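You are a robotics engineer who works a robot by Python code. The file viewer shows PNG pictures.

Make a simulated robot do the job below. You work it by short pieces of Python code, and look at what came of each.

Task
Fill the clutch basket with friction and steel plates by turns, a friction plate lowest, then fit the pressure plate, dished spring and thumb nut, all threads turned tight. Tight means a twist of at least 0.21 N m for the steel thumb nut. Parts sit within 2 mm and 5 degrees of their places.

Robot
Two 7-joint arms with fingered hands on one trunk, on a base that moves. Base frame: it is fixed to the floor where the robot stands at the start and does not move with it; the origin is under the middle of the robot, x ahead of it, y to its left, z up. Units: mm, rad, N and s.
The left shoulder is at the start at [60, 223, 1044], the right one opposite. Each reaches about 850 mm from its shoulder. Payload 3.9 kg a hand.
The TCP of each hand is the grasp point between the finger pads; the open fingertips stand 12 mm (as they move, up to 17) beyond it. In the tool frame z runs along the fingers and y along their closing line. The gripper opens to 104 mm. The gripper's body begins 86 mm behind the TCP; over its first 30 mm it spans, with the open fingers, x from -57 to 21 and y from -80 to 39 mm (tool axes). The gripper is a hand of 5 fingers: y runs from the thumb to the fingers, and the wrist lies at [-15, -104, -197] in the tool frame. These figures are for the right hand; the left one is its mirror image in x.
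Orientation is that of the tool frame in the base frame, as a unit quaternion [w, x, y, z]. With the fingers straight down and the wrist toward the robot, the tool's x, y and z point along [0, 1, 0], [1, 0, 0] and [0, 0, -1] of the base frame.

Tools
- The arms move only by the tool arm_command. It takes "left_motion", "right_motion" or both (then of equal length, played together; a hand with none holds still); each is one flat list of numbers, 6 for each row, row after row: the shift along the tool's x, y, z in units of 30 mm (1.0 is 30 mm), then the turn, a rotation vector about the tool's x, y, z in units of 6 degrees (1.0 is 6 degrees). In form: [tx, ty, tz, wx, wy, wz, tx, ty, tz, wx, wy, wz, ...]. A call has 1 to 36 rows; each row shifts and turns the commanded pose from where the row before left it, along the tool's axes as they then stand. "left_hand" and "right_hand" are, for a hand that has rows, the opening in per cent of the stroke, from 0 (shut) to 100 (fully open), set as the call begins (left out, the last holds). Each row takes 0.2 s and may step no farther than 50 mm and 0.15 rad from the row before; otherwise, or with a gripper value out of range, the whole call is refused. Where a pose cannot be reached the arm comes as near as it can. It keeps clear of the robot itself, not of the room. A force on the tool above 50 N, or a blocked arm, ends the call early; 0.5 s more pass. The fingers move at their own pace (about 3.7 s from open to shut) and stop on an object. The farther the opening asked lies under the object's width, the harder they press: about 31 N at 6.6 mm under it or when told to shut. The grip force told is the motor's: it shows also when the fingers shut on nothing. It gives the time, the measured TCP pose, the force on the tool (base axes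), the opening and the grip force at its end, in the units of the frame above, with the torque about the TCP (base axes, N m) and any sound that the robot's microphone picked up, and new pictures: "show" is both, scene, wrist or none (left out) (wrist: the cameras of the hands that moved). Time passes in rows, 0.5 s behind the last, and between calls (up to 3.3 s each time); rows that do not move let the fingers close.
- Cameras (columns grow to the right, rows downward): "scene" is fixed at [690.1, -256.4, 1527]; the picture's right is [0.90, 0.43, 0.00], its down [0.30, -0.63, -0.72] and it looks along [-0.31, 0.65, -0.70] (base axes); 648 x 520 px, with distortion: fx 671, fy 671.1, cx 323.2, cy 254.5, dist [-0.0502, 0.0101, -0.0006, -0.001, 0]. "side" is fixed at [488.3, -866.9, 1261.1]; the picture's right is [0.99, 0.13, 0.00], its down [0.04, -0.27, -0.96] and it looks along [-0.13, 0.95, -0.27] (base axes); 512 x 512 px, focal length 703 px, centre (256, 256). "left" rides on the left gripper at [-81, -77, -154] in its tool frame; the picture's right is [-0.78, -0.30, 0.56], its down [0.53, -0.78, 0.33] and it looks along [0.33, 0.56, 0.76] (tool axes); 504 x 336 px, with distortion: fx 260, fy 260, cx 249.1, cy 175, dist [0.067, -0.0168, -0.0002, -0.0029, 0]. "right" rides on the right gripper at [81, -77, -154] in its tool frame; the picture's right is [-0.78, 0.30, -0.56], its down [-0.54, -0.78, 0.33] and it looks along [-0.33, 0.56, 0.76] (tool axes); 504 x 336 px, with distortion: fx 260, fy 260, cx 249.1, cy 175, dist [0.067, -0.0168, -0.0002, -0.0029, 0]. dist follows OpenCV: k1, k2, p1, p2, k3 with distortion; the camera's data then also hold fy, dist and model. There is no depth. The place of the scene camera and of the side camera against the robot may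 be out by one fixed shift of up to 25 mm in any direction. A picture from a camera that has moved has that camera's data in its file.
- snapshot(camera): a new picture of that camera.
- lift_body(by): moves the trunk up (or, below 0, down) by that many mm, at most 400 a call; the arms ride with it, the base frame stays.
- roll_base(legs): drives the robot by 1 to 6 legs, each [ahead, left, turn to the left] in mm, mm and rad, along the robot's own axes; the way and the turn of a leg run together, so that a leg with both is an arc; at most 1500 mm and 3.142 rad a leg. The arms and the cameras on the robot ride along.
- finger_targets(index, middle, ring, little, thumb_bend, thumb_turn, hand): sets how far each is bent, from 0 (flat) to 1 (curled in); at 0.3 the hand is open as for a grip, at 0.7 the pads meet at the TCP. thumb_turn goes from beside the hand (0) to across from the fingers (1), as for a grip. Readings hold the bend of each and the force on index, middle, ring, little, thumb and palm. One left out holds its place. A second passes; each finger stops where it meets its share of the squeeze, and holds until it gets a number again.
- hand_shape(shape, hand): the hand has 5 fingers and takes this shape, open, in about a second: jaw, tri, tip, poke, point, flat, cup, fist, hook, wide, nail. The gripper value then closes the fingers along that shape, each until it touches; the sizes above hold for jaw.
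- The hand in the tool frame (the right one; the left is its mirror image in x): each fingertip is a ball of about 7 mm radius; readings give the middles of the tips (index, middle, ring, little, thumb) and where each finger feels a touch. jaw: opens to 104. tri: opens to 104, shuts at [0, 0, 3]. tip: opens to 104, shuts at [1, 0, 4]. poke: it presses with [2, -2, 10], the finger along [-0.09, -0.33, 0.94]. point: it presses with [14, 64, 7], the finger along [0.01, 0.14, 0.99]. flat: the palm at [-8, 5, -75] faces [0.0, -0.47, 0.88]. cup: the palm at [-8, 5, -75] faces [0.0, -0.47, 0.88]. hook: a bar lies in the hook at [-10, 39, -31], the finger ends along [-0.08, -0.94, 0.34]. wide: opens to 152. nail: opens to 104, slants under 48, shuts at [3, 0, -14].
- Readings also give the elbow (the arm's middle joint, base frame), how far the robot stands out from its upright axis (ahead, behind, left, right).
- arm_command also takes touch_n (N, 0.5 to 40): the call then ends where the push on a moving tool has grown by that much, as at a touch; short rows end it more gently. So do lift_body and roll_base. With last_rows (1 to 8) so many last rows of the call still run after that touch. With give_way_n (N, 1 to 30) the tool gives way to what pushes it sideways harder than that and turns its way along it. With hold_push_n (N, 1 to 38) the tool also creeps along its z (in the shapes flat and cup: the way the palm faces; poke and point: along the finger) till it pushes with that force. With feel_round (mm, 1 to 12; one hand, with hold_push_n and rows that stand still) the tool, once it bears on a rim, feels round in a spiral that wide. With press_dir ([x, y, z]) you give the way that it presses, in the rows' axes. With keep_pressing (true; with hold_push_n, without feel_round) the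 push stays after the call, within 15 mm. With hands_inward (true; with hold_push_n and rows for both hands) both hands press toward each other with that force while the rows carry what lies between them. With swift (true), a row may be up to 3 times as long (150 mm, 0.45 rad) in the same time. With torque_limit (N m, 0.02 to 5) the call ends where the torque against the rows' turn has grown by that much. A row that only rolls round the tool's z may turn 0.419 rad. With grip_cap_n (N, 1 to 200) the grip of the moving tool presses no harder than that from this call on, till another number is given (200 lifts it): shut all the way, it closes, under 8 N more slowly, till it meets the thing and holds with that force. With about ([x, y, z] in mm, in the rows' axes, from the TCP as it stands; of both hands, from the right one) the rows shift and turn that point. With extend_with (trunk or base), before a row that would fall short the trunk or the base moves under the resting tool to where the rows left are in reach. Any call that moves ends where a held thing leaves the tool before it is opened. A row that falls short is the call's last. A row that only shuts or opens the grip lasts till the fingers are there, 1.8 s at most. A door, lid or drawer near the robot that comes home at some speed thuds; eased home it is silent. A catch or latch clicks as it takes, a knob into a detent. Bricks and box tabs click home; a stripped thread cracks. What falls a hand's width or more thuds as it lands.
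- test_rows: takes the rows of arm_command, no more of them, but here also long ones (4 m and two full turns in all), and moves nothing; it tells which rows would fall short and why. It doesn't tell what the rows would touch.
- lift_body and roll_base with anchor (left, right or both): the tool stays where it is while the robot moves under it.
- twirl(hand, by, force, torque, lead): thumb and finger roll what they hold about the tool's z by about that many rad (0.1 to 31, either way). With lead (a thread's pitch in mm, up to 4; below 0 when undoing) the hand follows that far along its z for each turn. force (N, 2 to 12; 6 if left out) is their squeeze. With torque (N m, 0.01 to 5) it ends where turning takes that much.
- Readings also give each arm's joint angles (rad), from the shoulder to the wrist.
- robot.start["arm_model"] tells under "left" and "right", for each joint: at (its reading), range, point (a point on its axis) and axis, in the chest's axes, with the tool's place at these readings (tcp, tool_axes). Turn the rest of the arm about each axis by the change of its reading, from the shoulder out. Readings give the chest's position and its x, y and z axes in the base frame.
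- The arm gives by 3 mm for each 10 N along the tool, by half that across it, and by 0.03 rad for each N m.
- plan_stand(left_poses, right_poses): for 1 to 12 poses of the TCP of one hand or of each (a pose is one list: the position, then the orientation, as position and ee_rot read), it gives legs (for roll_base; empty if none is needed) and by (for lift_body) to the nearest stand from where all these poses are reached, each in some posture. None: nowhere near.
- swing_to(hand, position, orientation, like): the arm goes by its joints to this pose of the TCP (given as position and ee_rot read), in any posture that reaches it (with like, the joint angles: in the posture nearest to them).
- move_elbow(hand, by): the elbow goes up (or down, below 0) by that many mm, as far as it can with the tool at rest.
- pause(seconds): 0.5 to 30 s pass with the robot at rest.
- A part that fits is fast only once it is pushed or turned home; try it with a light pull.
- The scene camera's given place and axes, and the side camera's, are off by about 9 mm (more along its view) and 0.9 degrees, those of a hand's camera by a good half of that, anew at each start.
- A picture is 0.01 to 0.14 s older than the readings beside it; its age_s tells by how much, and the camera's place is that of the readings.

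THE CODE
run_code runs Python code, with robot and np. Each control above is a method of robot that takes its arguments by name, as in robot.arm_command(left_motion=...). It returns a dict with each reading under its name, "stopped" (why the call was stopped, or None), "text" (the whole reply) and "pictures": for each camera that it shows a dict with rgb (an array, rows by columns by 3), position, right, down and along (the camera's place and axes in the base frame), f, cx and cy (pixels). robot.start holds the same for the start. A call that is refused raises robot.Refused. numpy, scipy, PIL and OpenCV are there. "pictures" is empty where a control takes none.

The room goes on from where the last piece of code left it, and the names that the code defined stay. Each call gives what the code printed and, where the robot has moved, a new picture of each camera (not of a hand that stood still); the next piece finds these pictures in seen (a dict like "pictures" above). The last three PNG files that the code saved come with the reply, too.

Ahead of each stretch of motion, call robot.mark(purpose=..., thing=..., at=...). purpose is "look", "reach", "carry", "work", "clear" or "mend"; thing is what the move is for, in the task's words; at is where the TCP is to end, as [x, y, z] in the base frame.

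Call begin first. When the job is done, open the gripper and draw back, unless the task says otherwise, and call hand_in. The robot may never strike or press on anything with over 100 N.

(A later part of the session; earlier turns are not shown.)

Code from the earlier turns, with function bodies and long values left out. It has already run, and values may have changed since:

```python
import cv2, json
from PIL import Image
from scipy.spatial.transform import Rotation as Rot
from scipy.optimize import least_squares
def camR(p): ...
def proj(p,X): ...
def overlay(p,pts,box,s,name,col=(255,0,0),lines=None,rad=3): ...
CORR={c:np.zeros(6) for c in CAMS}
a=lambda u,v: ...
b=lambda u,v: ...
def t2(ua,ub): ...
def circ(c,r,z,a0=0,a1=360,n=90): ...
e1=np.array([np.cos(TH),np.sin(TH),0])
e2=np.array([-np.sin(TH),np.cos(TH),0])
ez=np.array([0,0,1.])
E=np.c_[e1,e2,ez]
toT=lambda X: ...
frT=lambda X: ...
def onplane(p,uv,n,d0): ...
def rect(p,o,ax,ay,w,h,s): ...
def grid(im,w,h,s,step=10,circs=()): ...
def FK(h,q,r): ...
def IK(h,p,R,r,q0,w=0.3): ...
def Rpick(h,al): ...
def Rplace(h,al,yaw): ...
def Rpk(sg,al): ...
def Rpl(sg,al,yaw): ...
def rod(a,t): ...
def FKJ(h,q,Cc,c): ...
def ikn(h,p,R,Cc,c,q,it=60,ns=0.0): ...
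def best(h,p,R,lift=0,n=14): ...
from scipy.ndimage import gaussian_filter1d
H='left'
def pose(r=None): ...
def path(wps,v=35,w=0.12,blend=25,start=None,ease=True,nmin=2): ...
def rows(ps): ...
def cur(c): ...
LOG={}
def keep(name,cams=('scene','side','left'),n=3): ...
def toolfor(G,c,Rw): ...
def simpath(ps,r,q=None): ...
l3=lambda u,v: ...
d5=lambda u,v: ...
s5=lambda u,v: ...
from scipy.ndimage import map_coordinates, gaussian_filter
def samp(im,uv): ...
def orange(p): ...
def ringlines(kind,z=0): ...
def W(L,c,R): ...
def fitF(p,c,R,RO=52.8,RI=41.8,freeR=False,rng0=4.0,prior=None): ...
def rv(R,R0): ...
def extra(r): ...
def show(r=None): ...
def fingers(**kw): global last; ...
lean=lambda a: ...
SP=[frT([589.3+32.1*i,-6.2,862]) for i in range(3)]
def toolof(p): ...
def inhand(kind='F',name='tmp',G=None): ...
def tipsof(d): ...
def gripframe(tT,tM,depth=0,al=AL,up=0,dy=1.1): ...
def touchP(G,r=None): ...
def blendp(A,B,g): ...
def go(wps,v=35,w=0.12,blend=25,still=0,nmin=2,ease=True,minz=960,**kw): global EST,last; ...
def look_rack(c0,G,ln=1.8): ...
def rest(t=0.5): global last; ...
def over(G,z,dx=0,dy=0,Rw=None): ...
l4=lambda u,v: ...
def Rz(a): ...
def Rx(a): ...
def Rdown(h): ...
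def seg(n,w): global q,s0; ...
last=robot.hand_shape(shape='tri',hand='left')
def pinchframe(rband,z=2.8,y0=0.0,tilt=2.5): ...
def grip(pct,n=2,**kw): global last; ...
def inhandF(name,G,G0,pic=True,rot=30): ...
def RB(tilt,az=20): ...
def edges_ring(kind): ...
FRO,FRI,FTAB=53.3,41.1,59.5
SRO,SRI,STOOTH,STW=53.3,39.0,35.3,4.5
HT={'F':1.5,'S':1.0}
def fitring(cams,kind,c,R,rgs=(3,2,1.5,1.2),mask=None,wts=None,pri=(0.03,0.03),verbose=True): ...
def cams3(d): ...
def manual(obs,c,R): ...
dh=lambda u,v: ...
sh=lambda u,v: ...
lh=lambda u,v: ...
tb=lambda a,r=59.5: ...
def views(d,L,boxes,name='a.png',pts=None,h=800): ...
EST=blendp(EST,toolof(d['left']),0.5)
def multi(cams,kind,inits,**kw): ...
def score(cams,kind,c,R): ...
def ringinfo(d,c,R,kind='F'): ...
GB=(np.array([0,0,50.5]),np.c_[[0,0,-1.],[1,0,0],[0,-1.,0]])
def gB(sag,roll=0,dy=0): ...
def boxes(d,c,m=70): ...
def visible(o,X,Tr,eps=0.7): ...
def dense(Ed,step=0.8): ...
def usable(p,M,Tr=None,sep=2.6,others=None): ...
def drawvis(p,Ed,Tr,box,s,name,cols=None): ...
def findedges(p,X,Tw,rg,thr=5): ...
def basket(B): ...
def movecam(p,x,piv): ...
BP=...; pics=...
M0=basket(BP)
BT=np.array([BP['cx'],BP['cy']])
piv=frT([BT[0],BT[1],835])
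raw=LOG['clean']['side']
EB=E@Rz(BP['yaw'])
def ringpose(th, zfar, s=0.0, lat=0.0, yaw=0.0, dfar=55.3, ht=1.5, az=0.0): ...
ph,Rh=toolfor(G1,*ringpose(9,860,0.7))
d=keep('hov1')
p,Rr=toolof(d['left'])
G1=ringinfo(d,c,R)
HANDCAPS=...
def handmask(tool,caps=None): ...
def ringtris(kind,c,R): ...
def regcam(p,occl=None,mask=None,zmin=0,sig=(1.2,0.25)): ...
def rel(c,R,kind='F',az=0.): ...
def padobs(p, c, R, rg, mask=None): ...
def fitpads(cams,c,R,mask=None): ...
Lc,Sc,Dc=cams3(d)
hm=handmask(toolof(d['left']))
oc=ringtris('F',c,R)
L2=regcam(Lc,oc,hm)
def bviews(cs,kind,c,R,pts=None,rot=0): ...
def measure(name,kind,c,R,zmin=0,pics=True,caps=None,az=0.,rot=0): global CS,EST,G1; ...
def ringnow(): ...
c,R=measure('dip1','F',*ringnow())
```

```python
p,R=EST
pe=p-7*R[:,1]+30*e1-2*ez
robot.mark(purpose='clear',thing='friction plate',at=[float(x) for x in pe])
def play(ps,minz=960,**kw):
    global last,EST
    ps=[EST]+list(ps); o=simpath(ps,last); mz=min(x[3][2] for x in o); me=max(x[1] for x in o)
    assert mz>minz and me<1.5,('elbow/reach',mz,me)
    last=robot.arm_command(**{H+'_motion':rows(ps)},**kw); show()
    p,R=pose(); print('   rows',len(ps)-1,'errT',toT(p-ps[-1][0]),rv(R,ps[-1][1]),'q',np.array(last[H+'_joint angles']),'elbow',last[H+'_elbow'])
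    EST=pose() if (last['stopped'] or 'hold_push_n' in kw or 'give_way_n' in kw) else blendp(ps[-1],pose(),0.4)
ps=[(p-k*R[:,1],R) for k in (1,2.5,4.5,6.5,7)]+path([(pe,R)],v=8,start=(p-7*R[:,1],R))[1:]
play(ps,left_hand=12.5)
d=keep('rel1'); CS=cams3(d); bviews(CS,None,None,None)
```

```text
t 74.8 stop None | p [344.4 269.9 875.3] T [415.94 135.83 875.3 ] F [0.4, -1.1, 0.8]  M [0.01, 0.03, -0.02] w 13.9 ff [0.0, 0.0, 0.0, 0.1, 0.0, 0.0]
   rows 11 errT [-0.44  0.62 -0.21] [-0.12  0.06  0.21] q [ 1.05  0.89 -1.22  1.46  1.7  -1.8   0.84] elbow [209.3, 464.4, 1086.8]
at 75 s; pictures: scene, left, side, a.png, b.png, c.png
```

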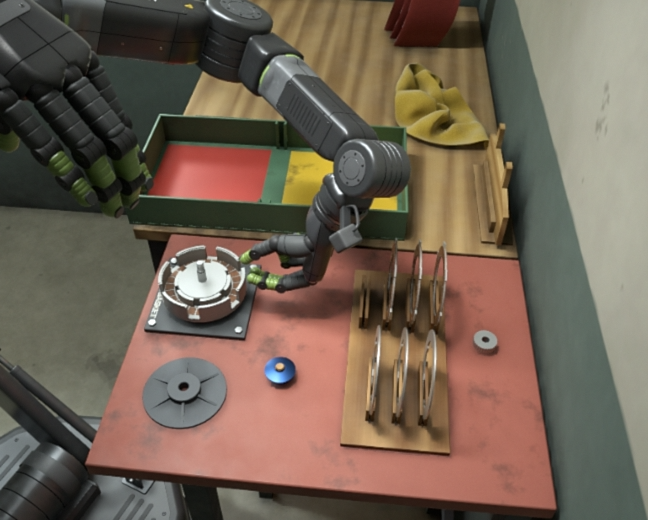

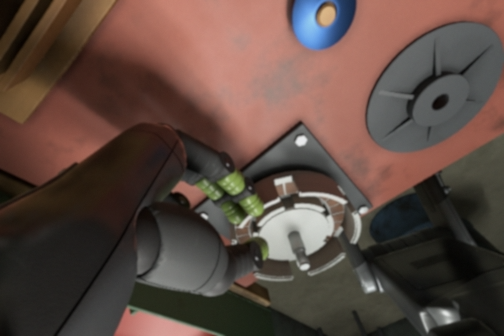

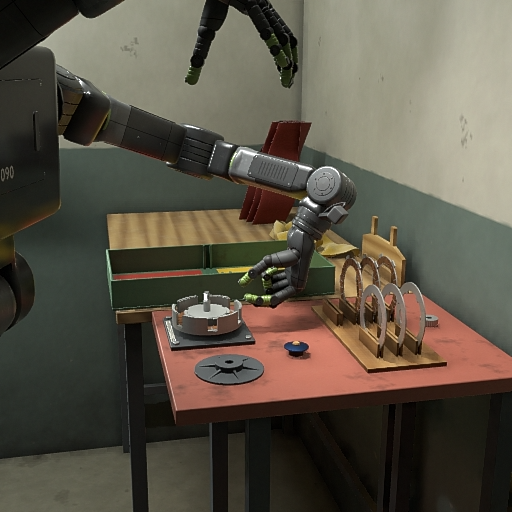

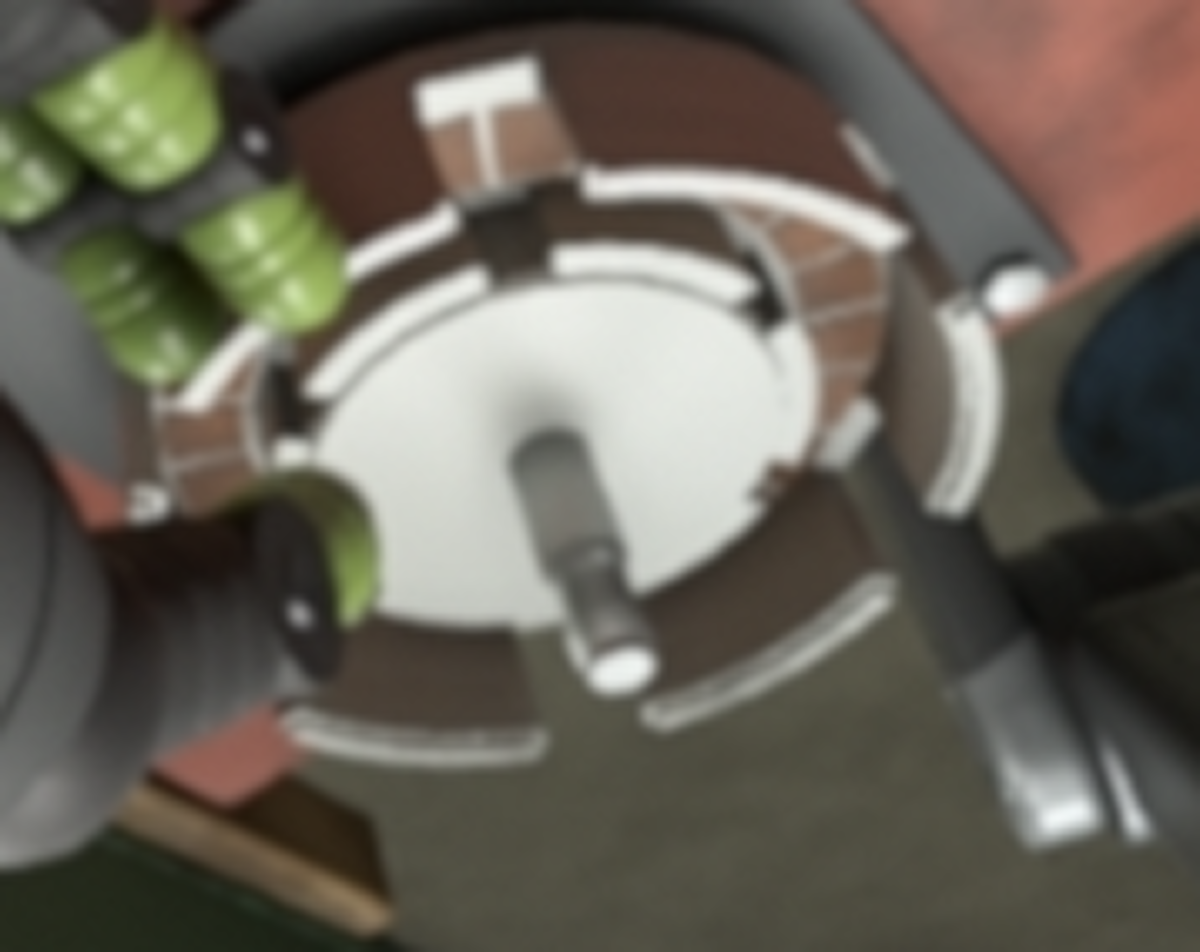

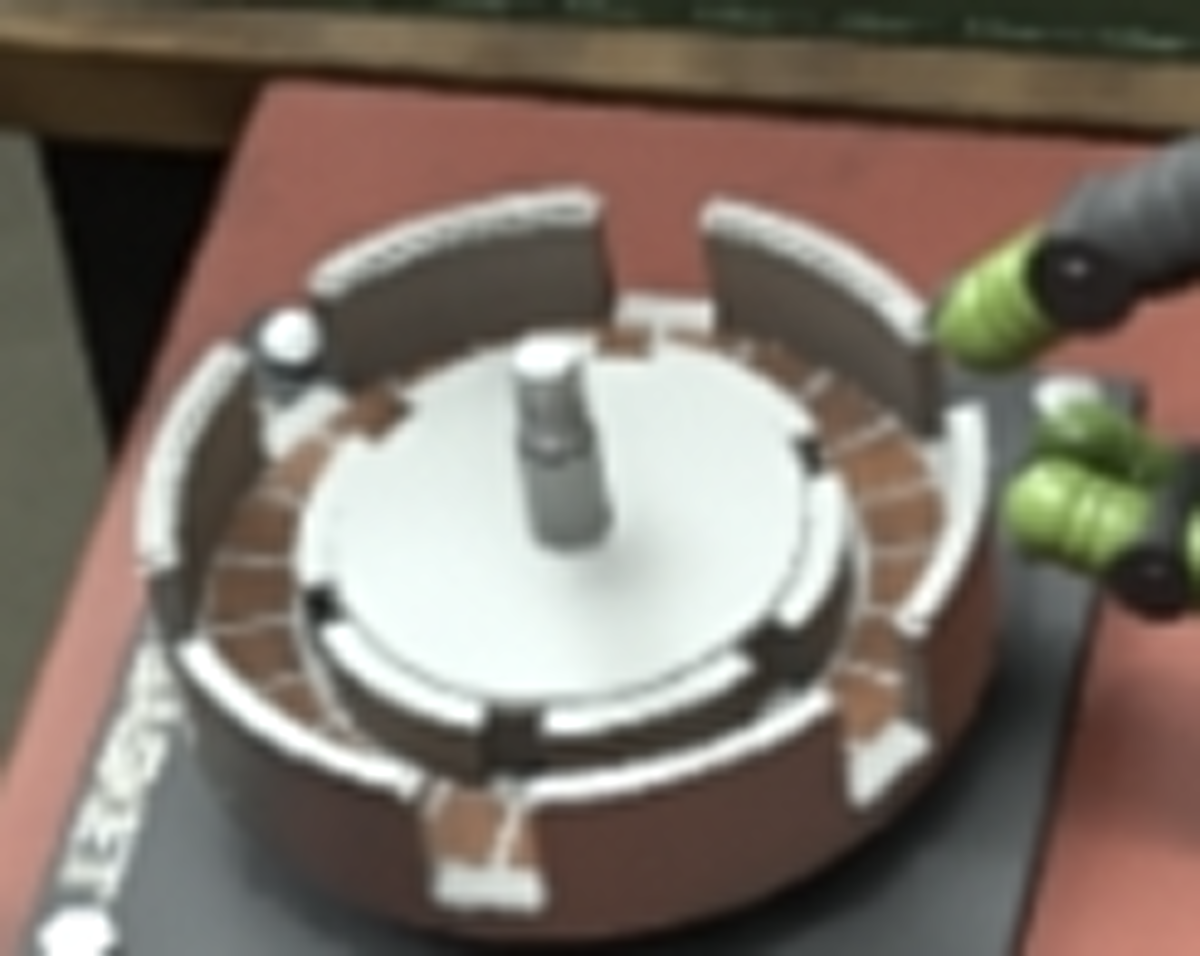

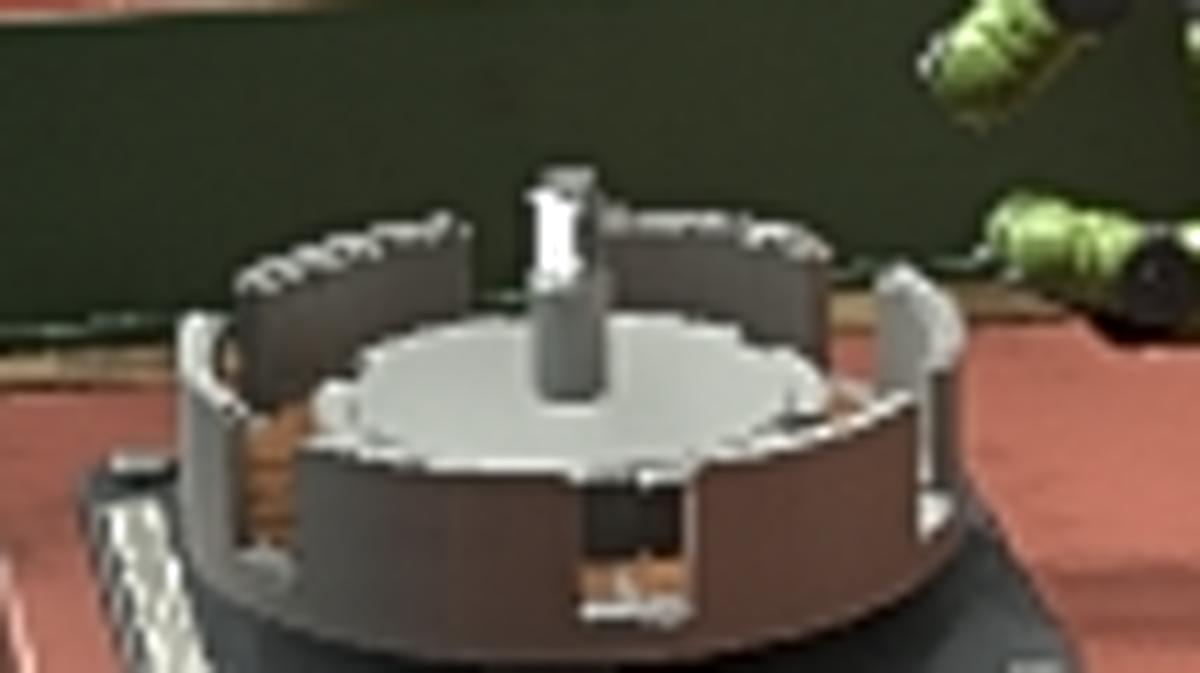

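```python
tool=toolof(d['left']); Dc=CS[2]
ims=[]
for cam in (CS[2],CS[0]):
  for x in (-9,8):
    im=rect(cam,tool[0]+tool[1]@[x,5,-20],tool[1][:,1],-tool[1][:,2],100,80,7); im=np.clip((im/255.)**0.6*255,0,255).astype(np.uint8)
    for yy in range(-40,56,10): cv2.line(im,(int((yy-5+50)*7),0),(int((yy-5+50)*7),560),(255,255,0) if yy==0 else (120,120,255),1)
    for zz in range(-50,20,10): cv2.line(im,(0,int((zz+20+40)*7)),(700,int((zz+20+40)*7)),(255,255,0) if zz==0 else (120,120,255),1)
    ims.append(im)
Image.fromarray(np.vstack([np.hstack(ims[:2]),np.hstack(ims[2:])])).save('a.png')
hm=handmask(tool); L2=regcam(CS[0],None,hm,828)
c,R=fitpads([L2,CS[1]],*ringpose(0,823.8),mask=lambda p,X:hm(p,X)&visible(p['position'],X,M0['Tr'])); rel(c,R)
```

```text
regcam n 102 med 0.29 shiftT [ 0.61 -1.04 -1.95] [ 0.07 -0.25  0.15]
  fitpads [(5, 0.03), (29, 0.11)]
  rel: yaw 0.06 tilt -0.10 roll 0.08 centre [ -0.24   0.47 824.23] far [ -0.24   0.41 824.32] near [ -0.24   0.52 824.15]
at 75 s; pictures: a.png
```

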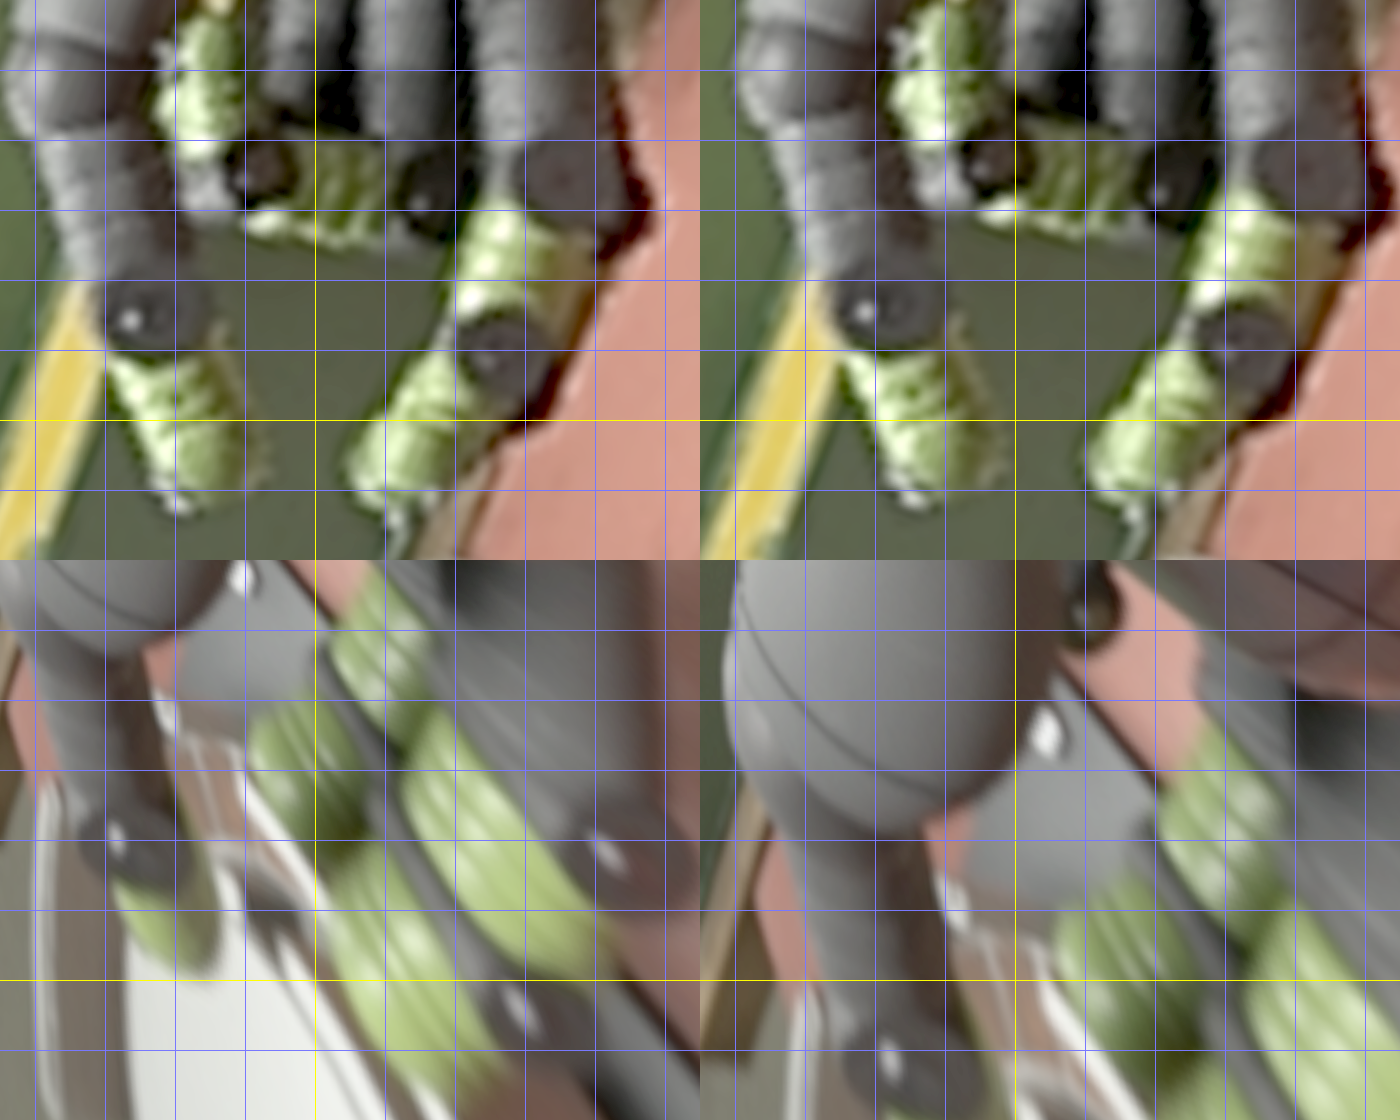

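```python
def gB(sag,roll=0,dy=0,r=47.5):
    R=Rx(-sag)@Rz(roll)@GB[1]; return np.array([0,dy,3.])-r*R[:,0],R
GN=gB(-3.5,-3.3,-0.7)
def rackR(ln): return Rot.from_rotvec(e2*np.radians(ln)).as_matrix()@np.c_[ez,e2,-e1]
def pickposes(c0,ln):
    pg,Rg=toolfor(GN,c0,rackR(ln)); Ra=Rg@Rx(-9)
    return (pg-2.5*e1,Ra),(pg,Rg)
def reach_plate(c0,ln,thing):
    (pa,Ra),(pg,Rg)=pickposes(c0,ln)
    robot.mark(purpose='reach',thing=thing,at=[float(x) for x in pg])
    top=(pa+30*ez-4*e1,Ra); m=blendp(EST,top,0.45); m=(np.r_[m[0][:2],935],m[1])
    go([m,top,(pa,Ra)],v=32,w=0.14,blend=20)
def check_rack(kind,c0,ln):
    d=keep('at'); tool=toolof(d['left']); hm=handmask(tool); cs=cams3(d)
    c,R=fitring(cs[:1],kind,c0,rackR(ln),mask=hm,pri=(0.3,2)); print('  hand cam: ring T',toT(c),rv(R,rackR(ln)),'band in tool',tool[1].T@(c+47.5*R[:,0]-tool[0]))
    pa=pickposes(c0,ln)[0]; print('  wanted',pa[1].T@(c0+47.5*rackR(ln)[:,0]-pa[0]))
    views(d,W(ringlines(kind,HT[kind]),c0,rackR(ln)),boxes(d,c0+15*ez,85),h=560,pts=tipsof(d)[[0,1,4]])
    return d
print(toT(pickposes(SP[0],2)[0][1][:,2]))
reach_plate(SP[0],2,'steel plate')
d=check_rack('S',SP[0],2)
```

```text
[ 0.18 -0.01 -0.98]
t 77.8 stop None | p [554.9 196.8 911.8] T [588.74  -4.86 911.8 ] F [0.1, 0.3, 0.2]  M [0.01, 0.01, -0.02] w 13.0 ff [0.1, 0.0, 0.0, 0.0, 0.1, 0.0]
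   rows 13 errT [-0.33  1.37 -0.69] [ 0.06  0.01 -0.12] q [ 1.19  0.72 -1.38  1.84  0.43 -1.43  1.44] elbow [254.3, 423.3, 1097.3] pred [ 256.  426. 1096.]
  fitring [(66, 0.19)]
  hand cam: ring T [588.51  -4.88 860.34] [-0.05 -0.04 -0.2 ] band in tool [1.31 0.71 5.61]
  wanted [0.14 1.29 3.31]
at 78 s; pictures: scene, left, side, a.png
```

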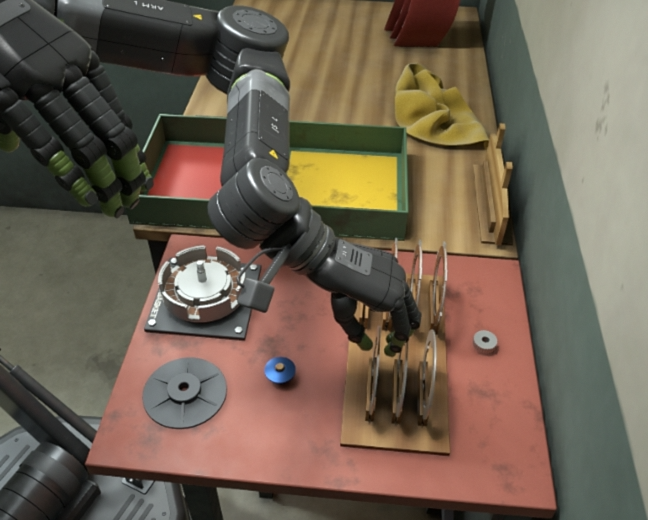

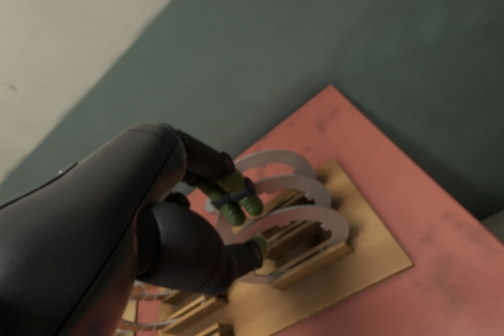

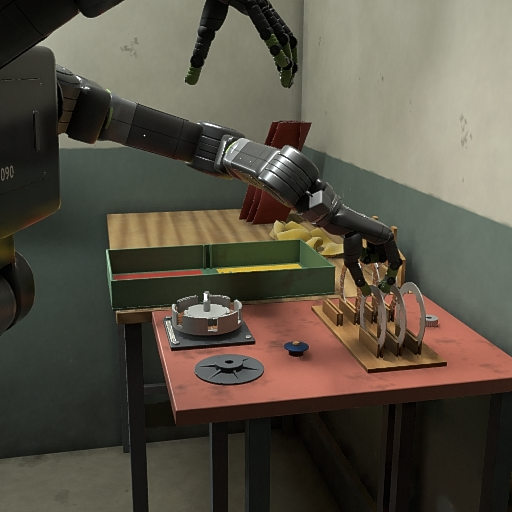

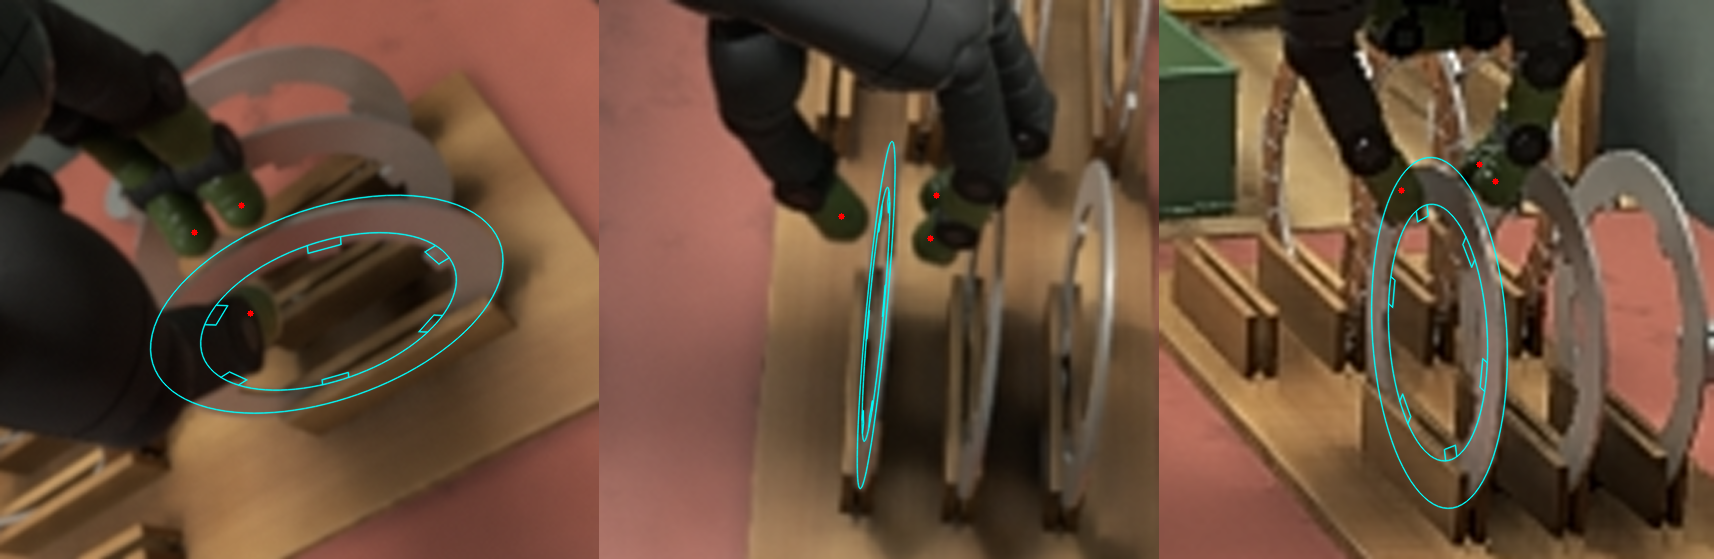

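```python
def pinch_plate(c0,ln,dz=0.,cap=18):
    pg,Rg=pickposes(c0,ln)[1]; pg=pg+dz*ez; e0=(np.r_[EST[0][:2],pg[2]],EST[1])
    play([blendp(e0,(pg,Rg),g_) for g_ in (0.2,0.6,1,1,1)],left_hand=0,grip_cap_n=cap); print('   tips',last['left_fingertips'])
pinch_plate(SP[0],2,-2.2)
d=keep('at'); tool=toolof(d['left']); hm=handmask(tool); cs=cams3(d)
c,R=fitring(cs[:1],'S',SP[0]-1*ez,rackR(2),mask=hm,pri=(0.3,1)); print(toT(c),rv(R,rackR(2)),'band in tool',tool[1].T@(c+47*R[:,0]-tool[0]))
overlay(cs[0],None,(190,140,370,310),7,'a.png',lines=W(ringlines('S',1),c,R));
```

```text
t 79.2 stop None | p [556.5 196.3 908.4] T [590.08  -5.87 908.4 ] F [-3.6, -0.5, 0.5] [-2.76, -0.99, 0.07] M [0.02, 0.04, 0.04] w 0.2 ff [6.7, 6.6, 0.0, 0.0, 16.9, 0.0]
   >> left_touch: [[-8.8, 1.4, 2.8], [8.6, 0.3, 2.1], -, -, [-0.8, -0.7, 3.3]]
   rows 5 errT [-1.5   0.36 -1.89] [-0.06  0.22 -0.12] q [ 1.22  0.7  -1.33  1.73  0.63 -1.42  1.32] elbow [265.0, 419.3, 1102.1]
   tips [[-7.4, 5.1, 2.3], [9.0, 4.2, 3.1], [24.4, -7.8, -60.6], [35.8, -7.0, -67.1], [-0.3, -6.2, 3.3]]
  fitring [(75, 0.39)]
[589.26  -5.47 864.86] [ 1.8  -1.37 -3.05] band in tool [-0.69 -0.97 -4.22]
at 79 s; pictures: scene, left, side, a.png
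```

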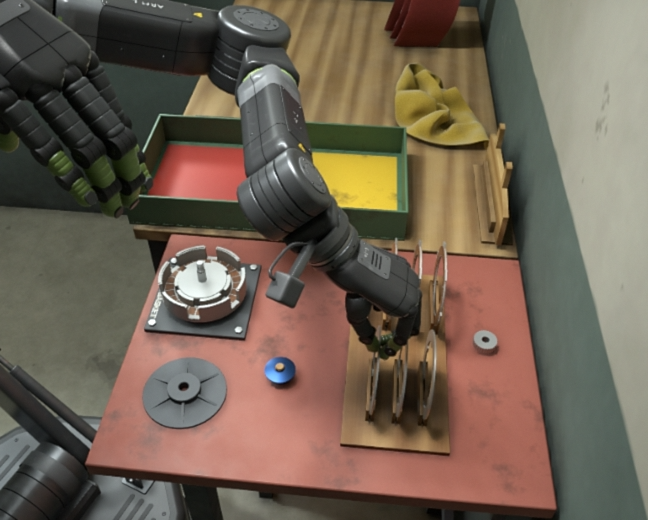

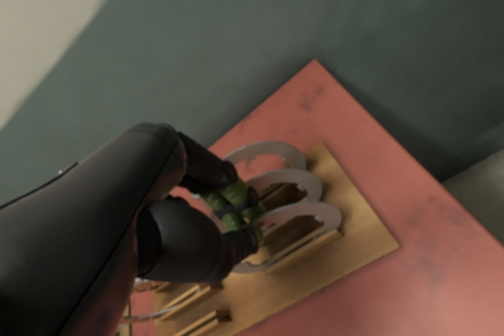

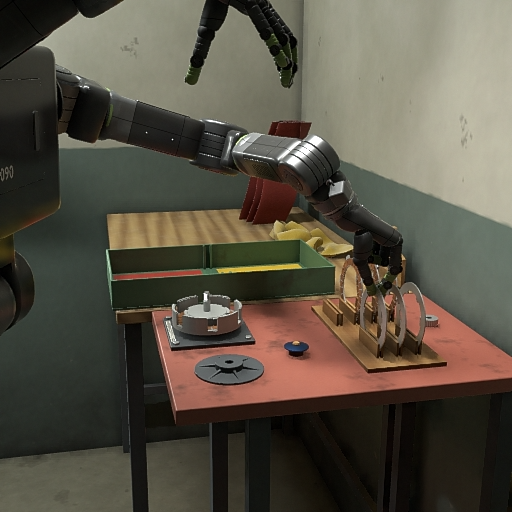

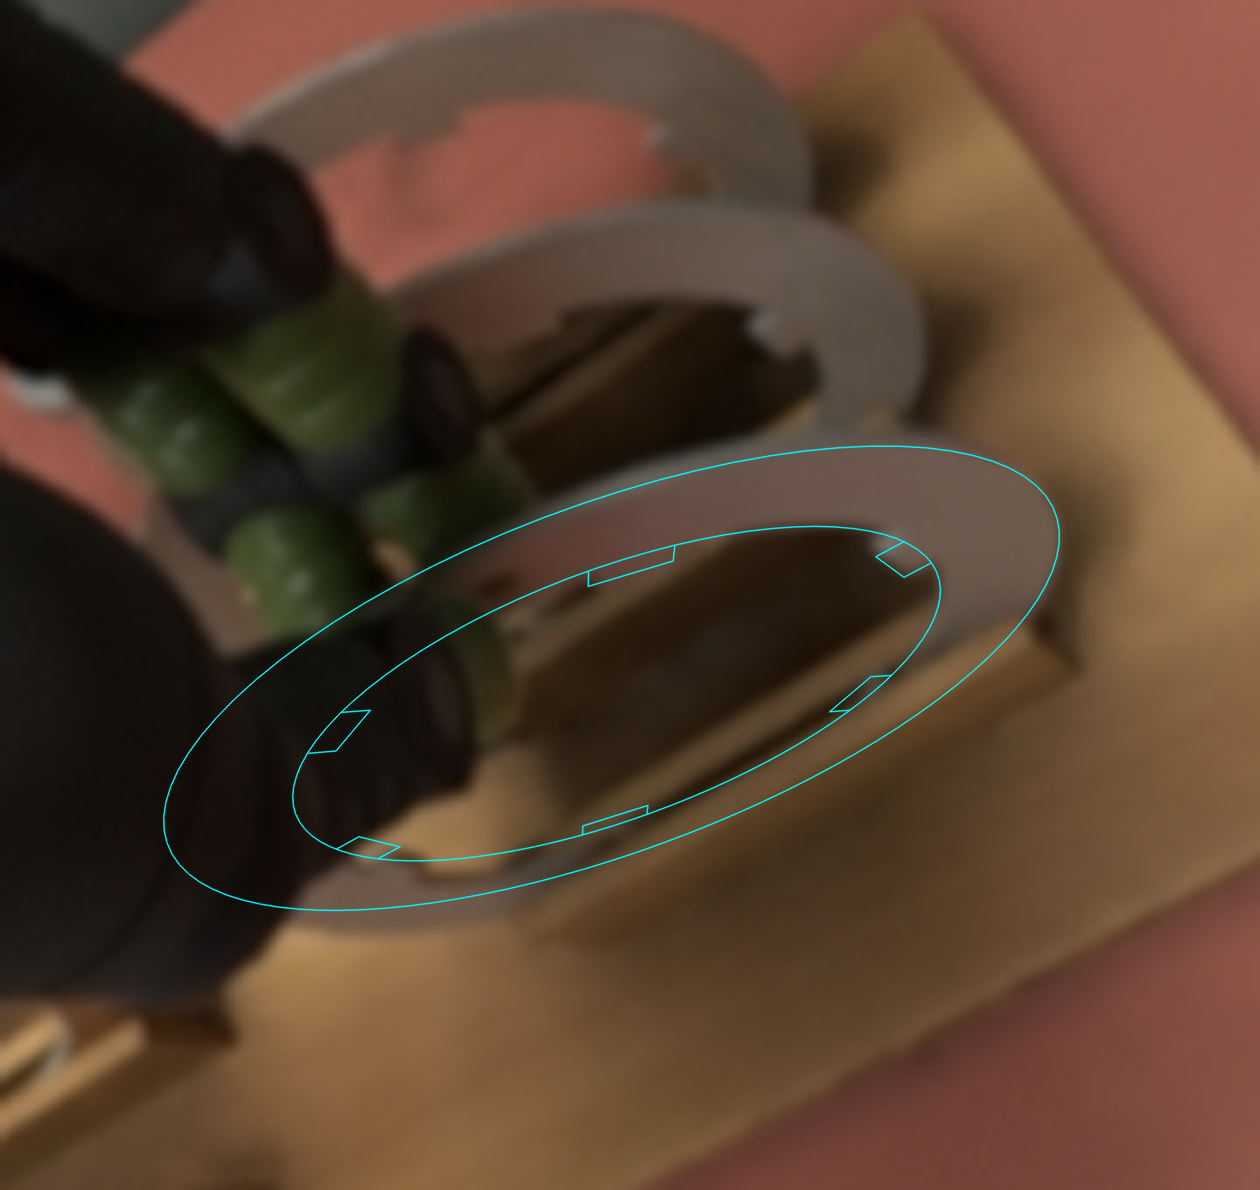

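```python
def carry_plate(kind,thing,G,th=13,zfar=853,s=0.4):
    global G1
    kw=dict(dfar=55.3 if kind=='F' else 53.3,ht=HT[kind])
    ph,Rh=toolfor(G,*ringpose(th,zfar,s,**kw))
    robot.mark(purpose='carry',thing=thing,at=[float(x) for x in toolfor(G,*ringpose(21,836,1,**kw))[0]])
    p,R=EST
    lift=[(p-2*e1+1*ez,R),(p-3*e1+6*ez,R),(p-3.3*e1+16*ez,R),(p-3.5*e1+31*ez,R)]
    m=(frT([455,115,962]),Rdown(20)@Rx(40))
    rest_=path([(p-12*e1+52*ez,R),m,toolfor(G,*ringpose(20,886,6,**kw)),(ph,Rh)],v=32,w=0.135,blend=30,start=lift[-1])[2:]
    play(lift+rest_); G1=G
HT['S']=0.8
carry_plate('S','steel plate',gB(-1.5,-3.3,-0.3,45))
d=keep('hovS'); tool=toolof(d['left']); hm=handmask(tool); cs=cams3(d)
c,R=multi(cs[1:],'S',[(tool[0]+tool[1]@g[0],tool[1]@g[1]) for g in [gB(s_,r_,-0.3,45) for s_ in (-5,-1.5,2) for r_ in (-5,-1)]],mask=hm)
c,R=measure('hovS','S',c,R,zmin=828)
print(G1[0]+47*G1[1][:,0],np.degrees(Rot.from_matrix(G1[1]@GB[1].T).as_rotvec()))
```

```text
t 83.1 stop None | p [321.1 264.5 876.5] T [392.2  138.73 876.5 ] F [0.7, -0.5, -0.7]  M [0.01, -0.04, -0.01] w 0.2 ff [8.2, 9.0, 0.0, 0.1, 15.9, 0.0]
   >> left_touch: [[-8.9, 0.4, 4.1], [9.0, 1.4, 2.3], -, -, [0.2, -1.0, 2.4]]
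   rows 17 errT [1.7  1.17 0.15] [-0.16 -0.3   0.34] q [ 1.01  0.92 -1.22  1.5   1.78 -1.81  0.89] elbow [198.7, 472.4, 1082.6]
  scores [1.35, 1.35, 1.35, 1.35, 1.34, 1.34]
  regcam n 89 med 0.24 shiftT [ 0.64 -1.1  -0.47] [ 0.23 -0.56  0.14]
  fitring [(87, 0.58), (168, 0.2), (147, 0.19)]
  rel: yaw 0.76 tilt 13.96 roll -1.35 centre [  0.46   1.81 863.79] far [  1.95   1.17 851.73] near [ -0.93   2.42 875.13]
[1.81 0.96 0.73] [ 0.65 -0.5  -2.18]
at 83 s; pictures: scene, left, side, a.png, b.png, c.png
```

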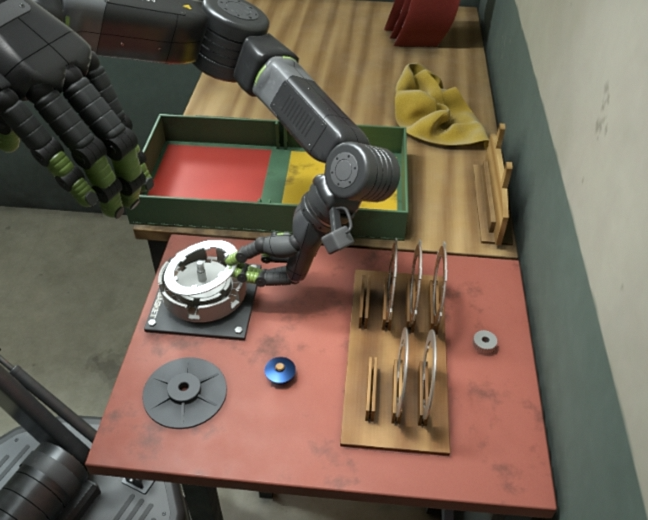

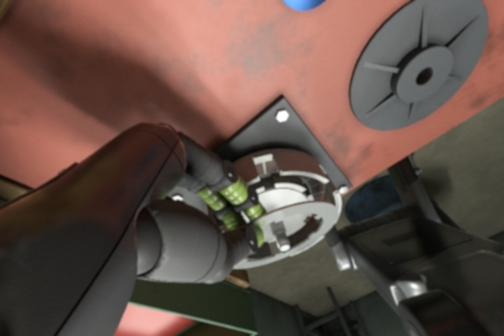

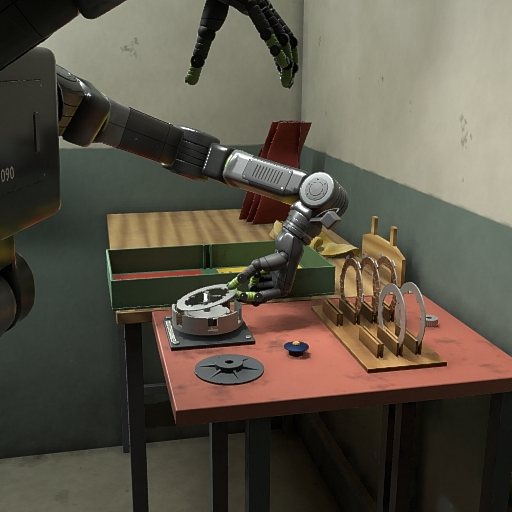

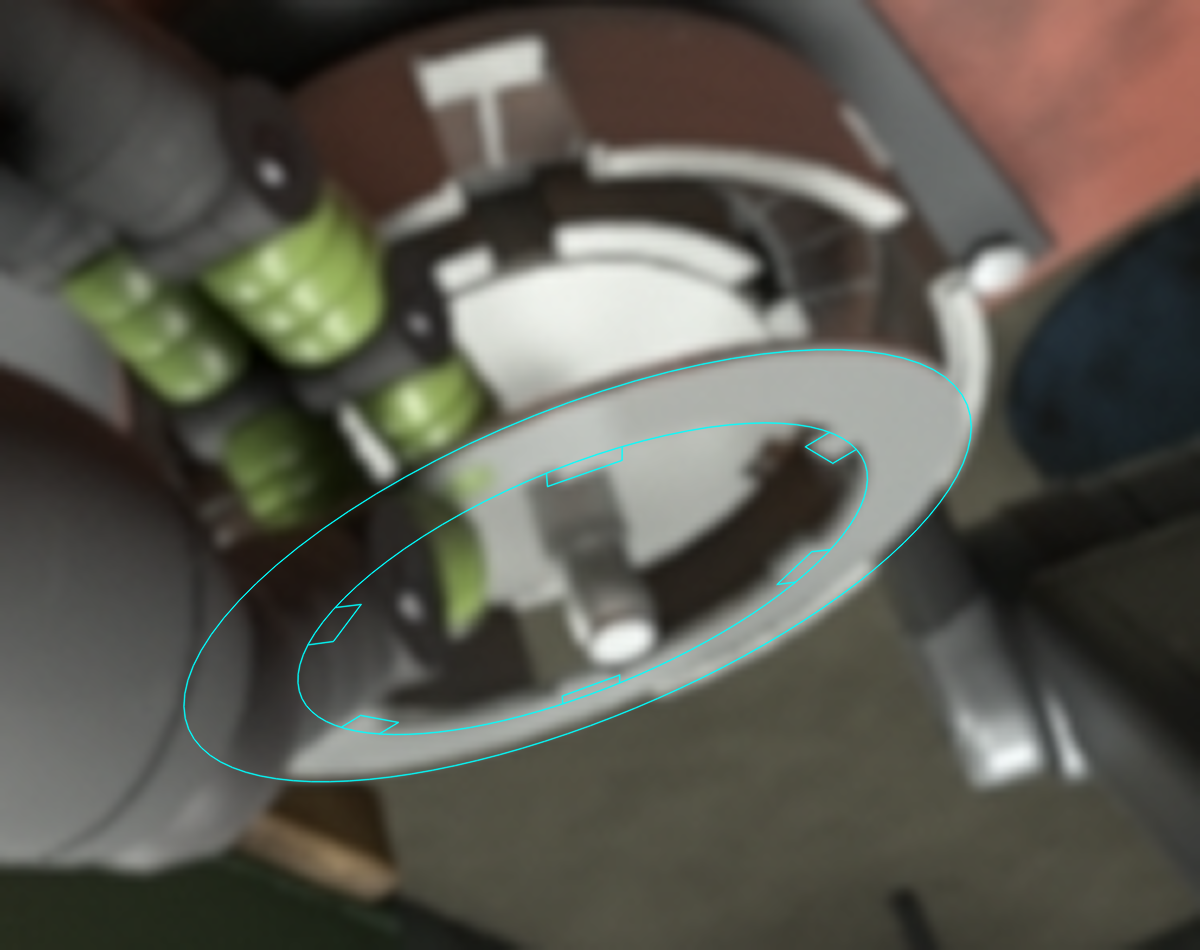

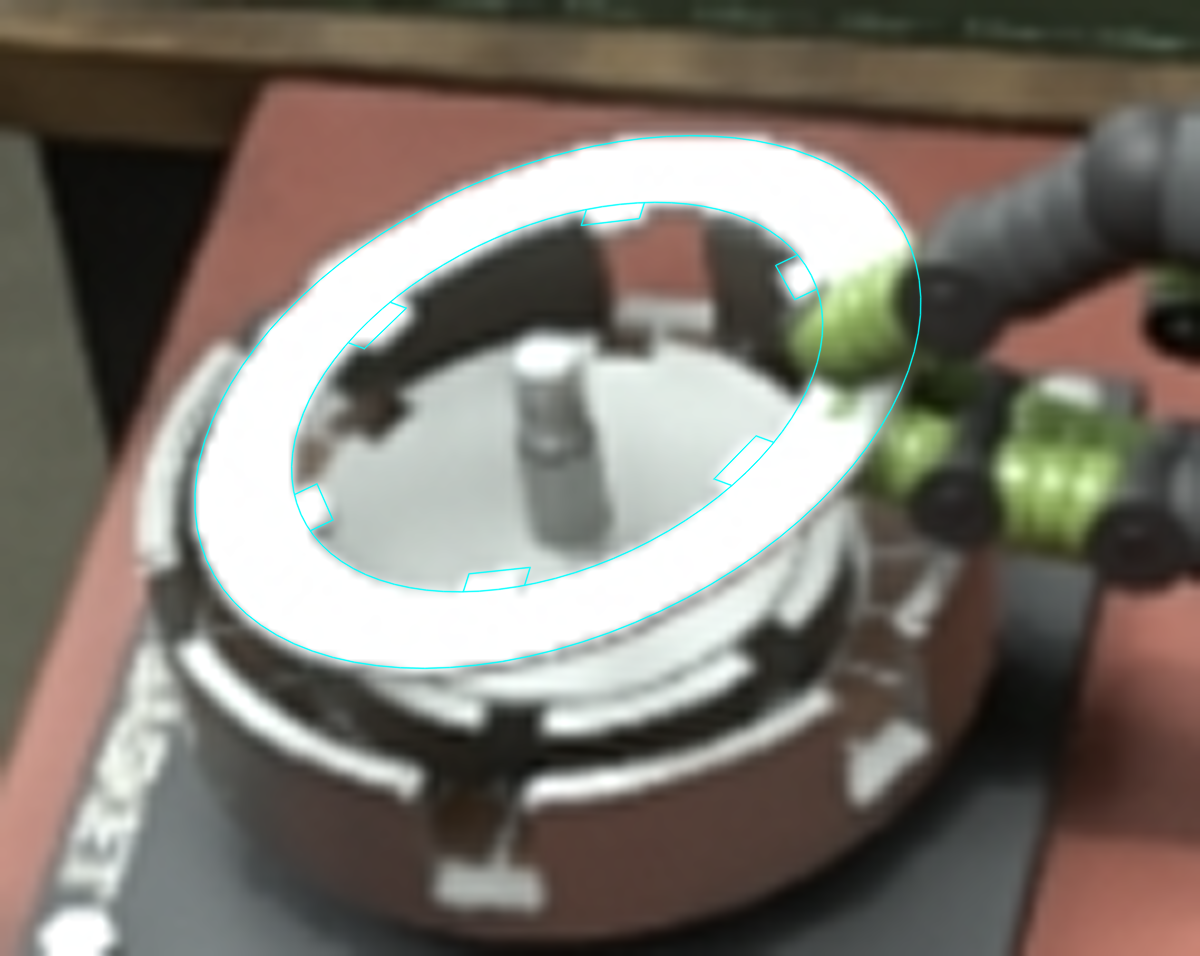

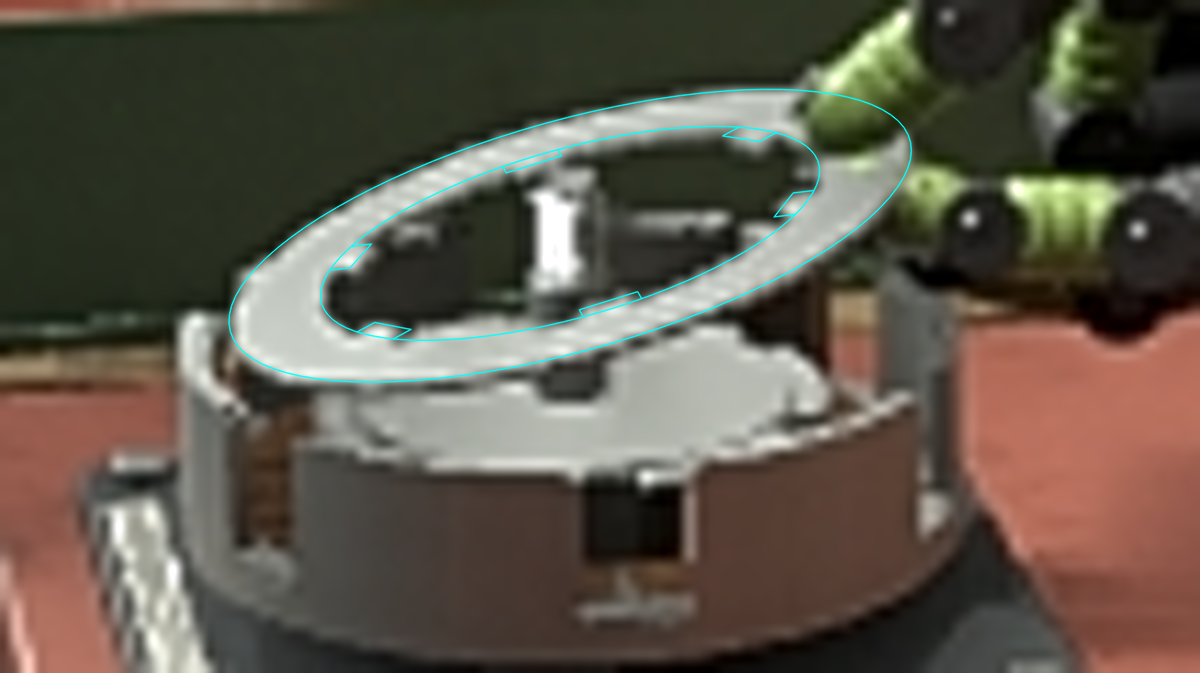

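```python
d=LOG['hovS']; hm=handmask(toolof(d['left']))
for cs in (CS[1:],CS[:2],CS): rel(*fitring(cs,'S',c,R,mask=hm,rgs=(2,1.5,1.2)))
Image.fromarray(np.hstack([grid(rect(p,c+0.8*R[:,2],R[:,0],R[:,1],120,120,5),120,120,5,circs=(53.3,39.3,35)) for p in CS])).save('a.png')
drawvis(CS[0],M0['E'],np.r_[M0['Tr'],ringtris('S',c,R)],(190,90,370,280),6,'b.png');
```

```text
fitring [(167, 0.2), (145, 0.2)]
  rel: yaw -0.04 tilt 14.25 roll -1.25 centre [  0.47   1.92 863.82] far [  2.01   1.95 851.51] near [ -0.98   1.89 875.38]
  fitring [(86, 0.55), (168, 0.19)]
  rel: yaw 0.93 tilt 13.91 roll -1.20 centre [  0.34   1.96 863.73] far [  1.81   1.17 851.71] near [ -1.05   2.7  875.03]
  fitring [(86, 0.62), (168, 0.2), (147, 0.19)]
  rel: yaw 0.80 tilt 13.97 roll -1.35 centre [  0.47   1.89 863.75] far [  1.95   1.21 851.68] near [ -0.93   2.53 875.09]
at 83 s; pictures: a.png, b.png
```

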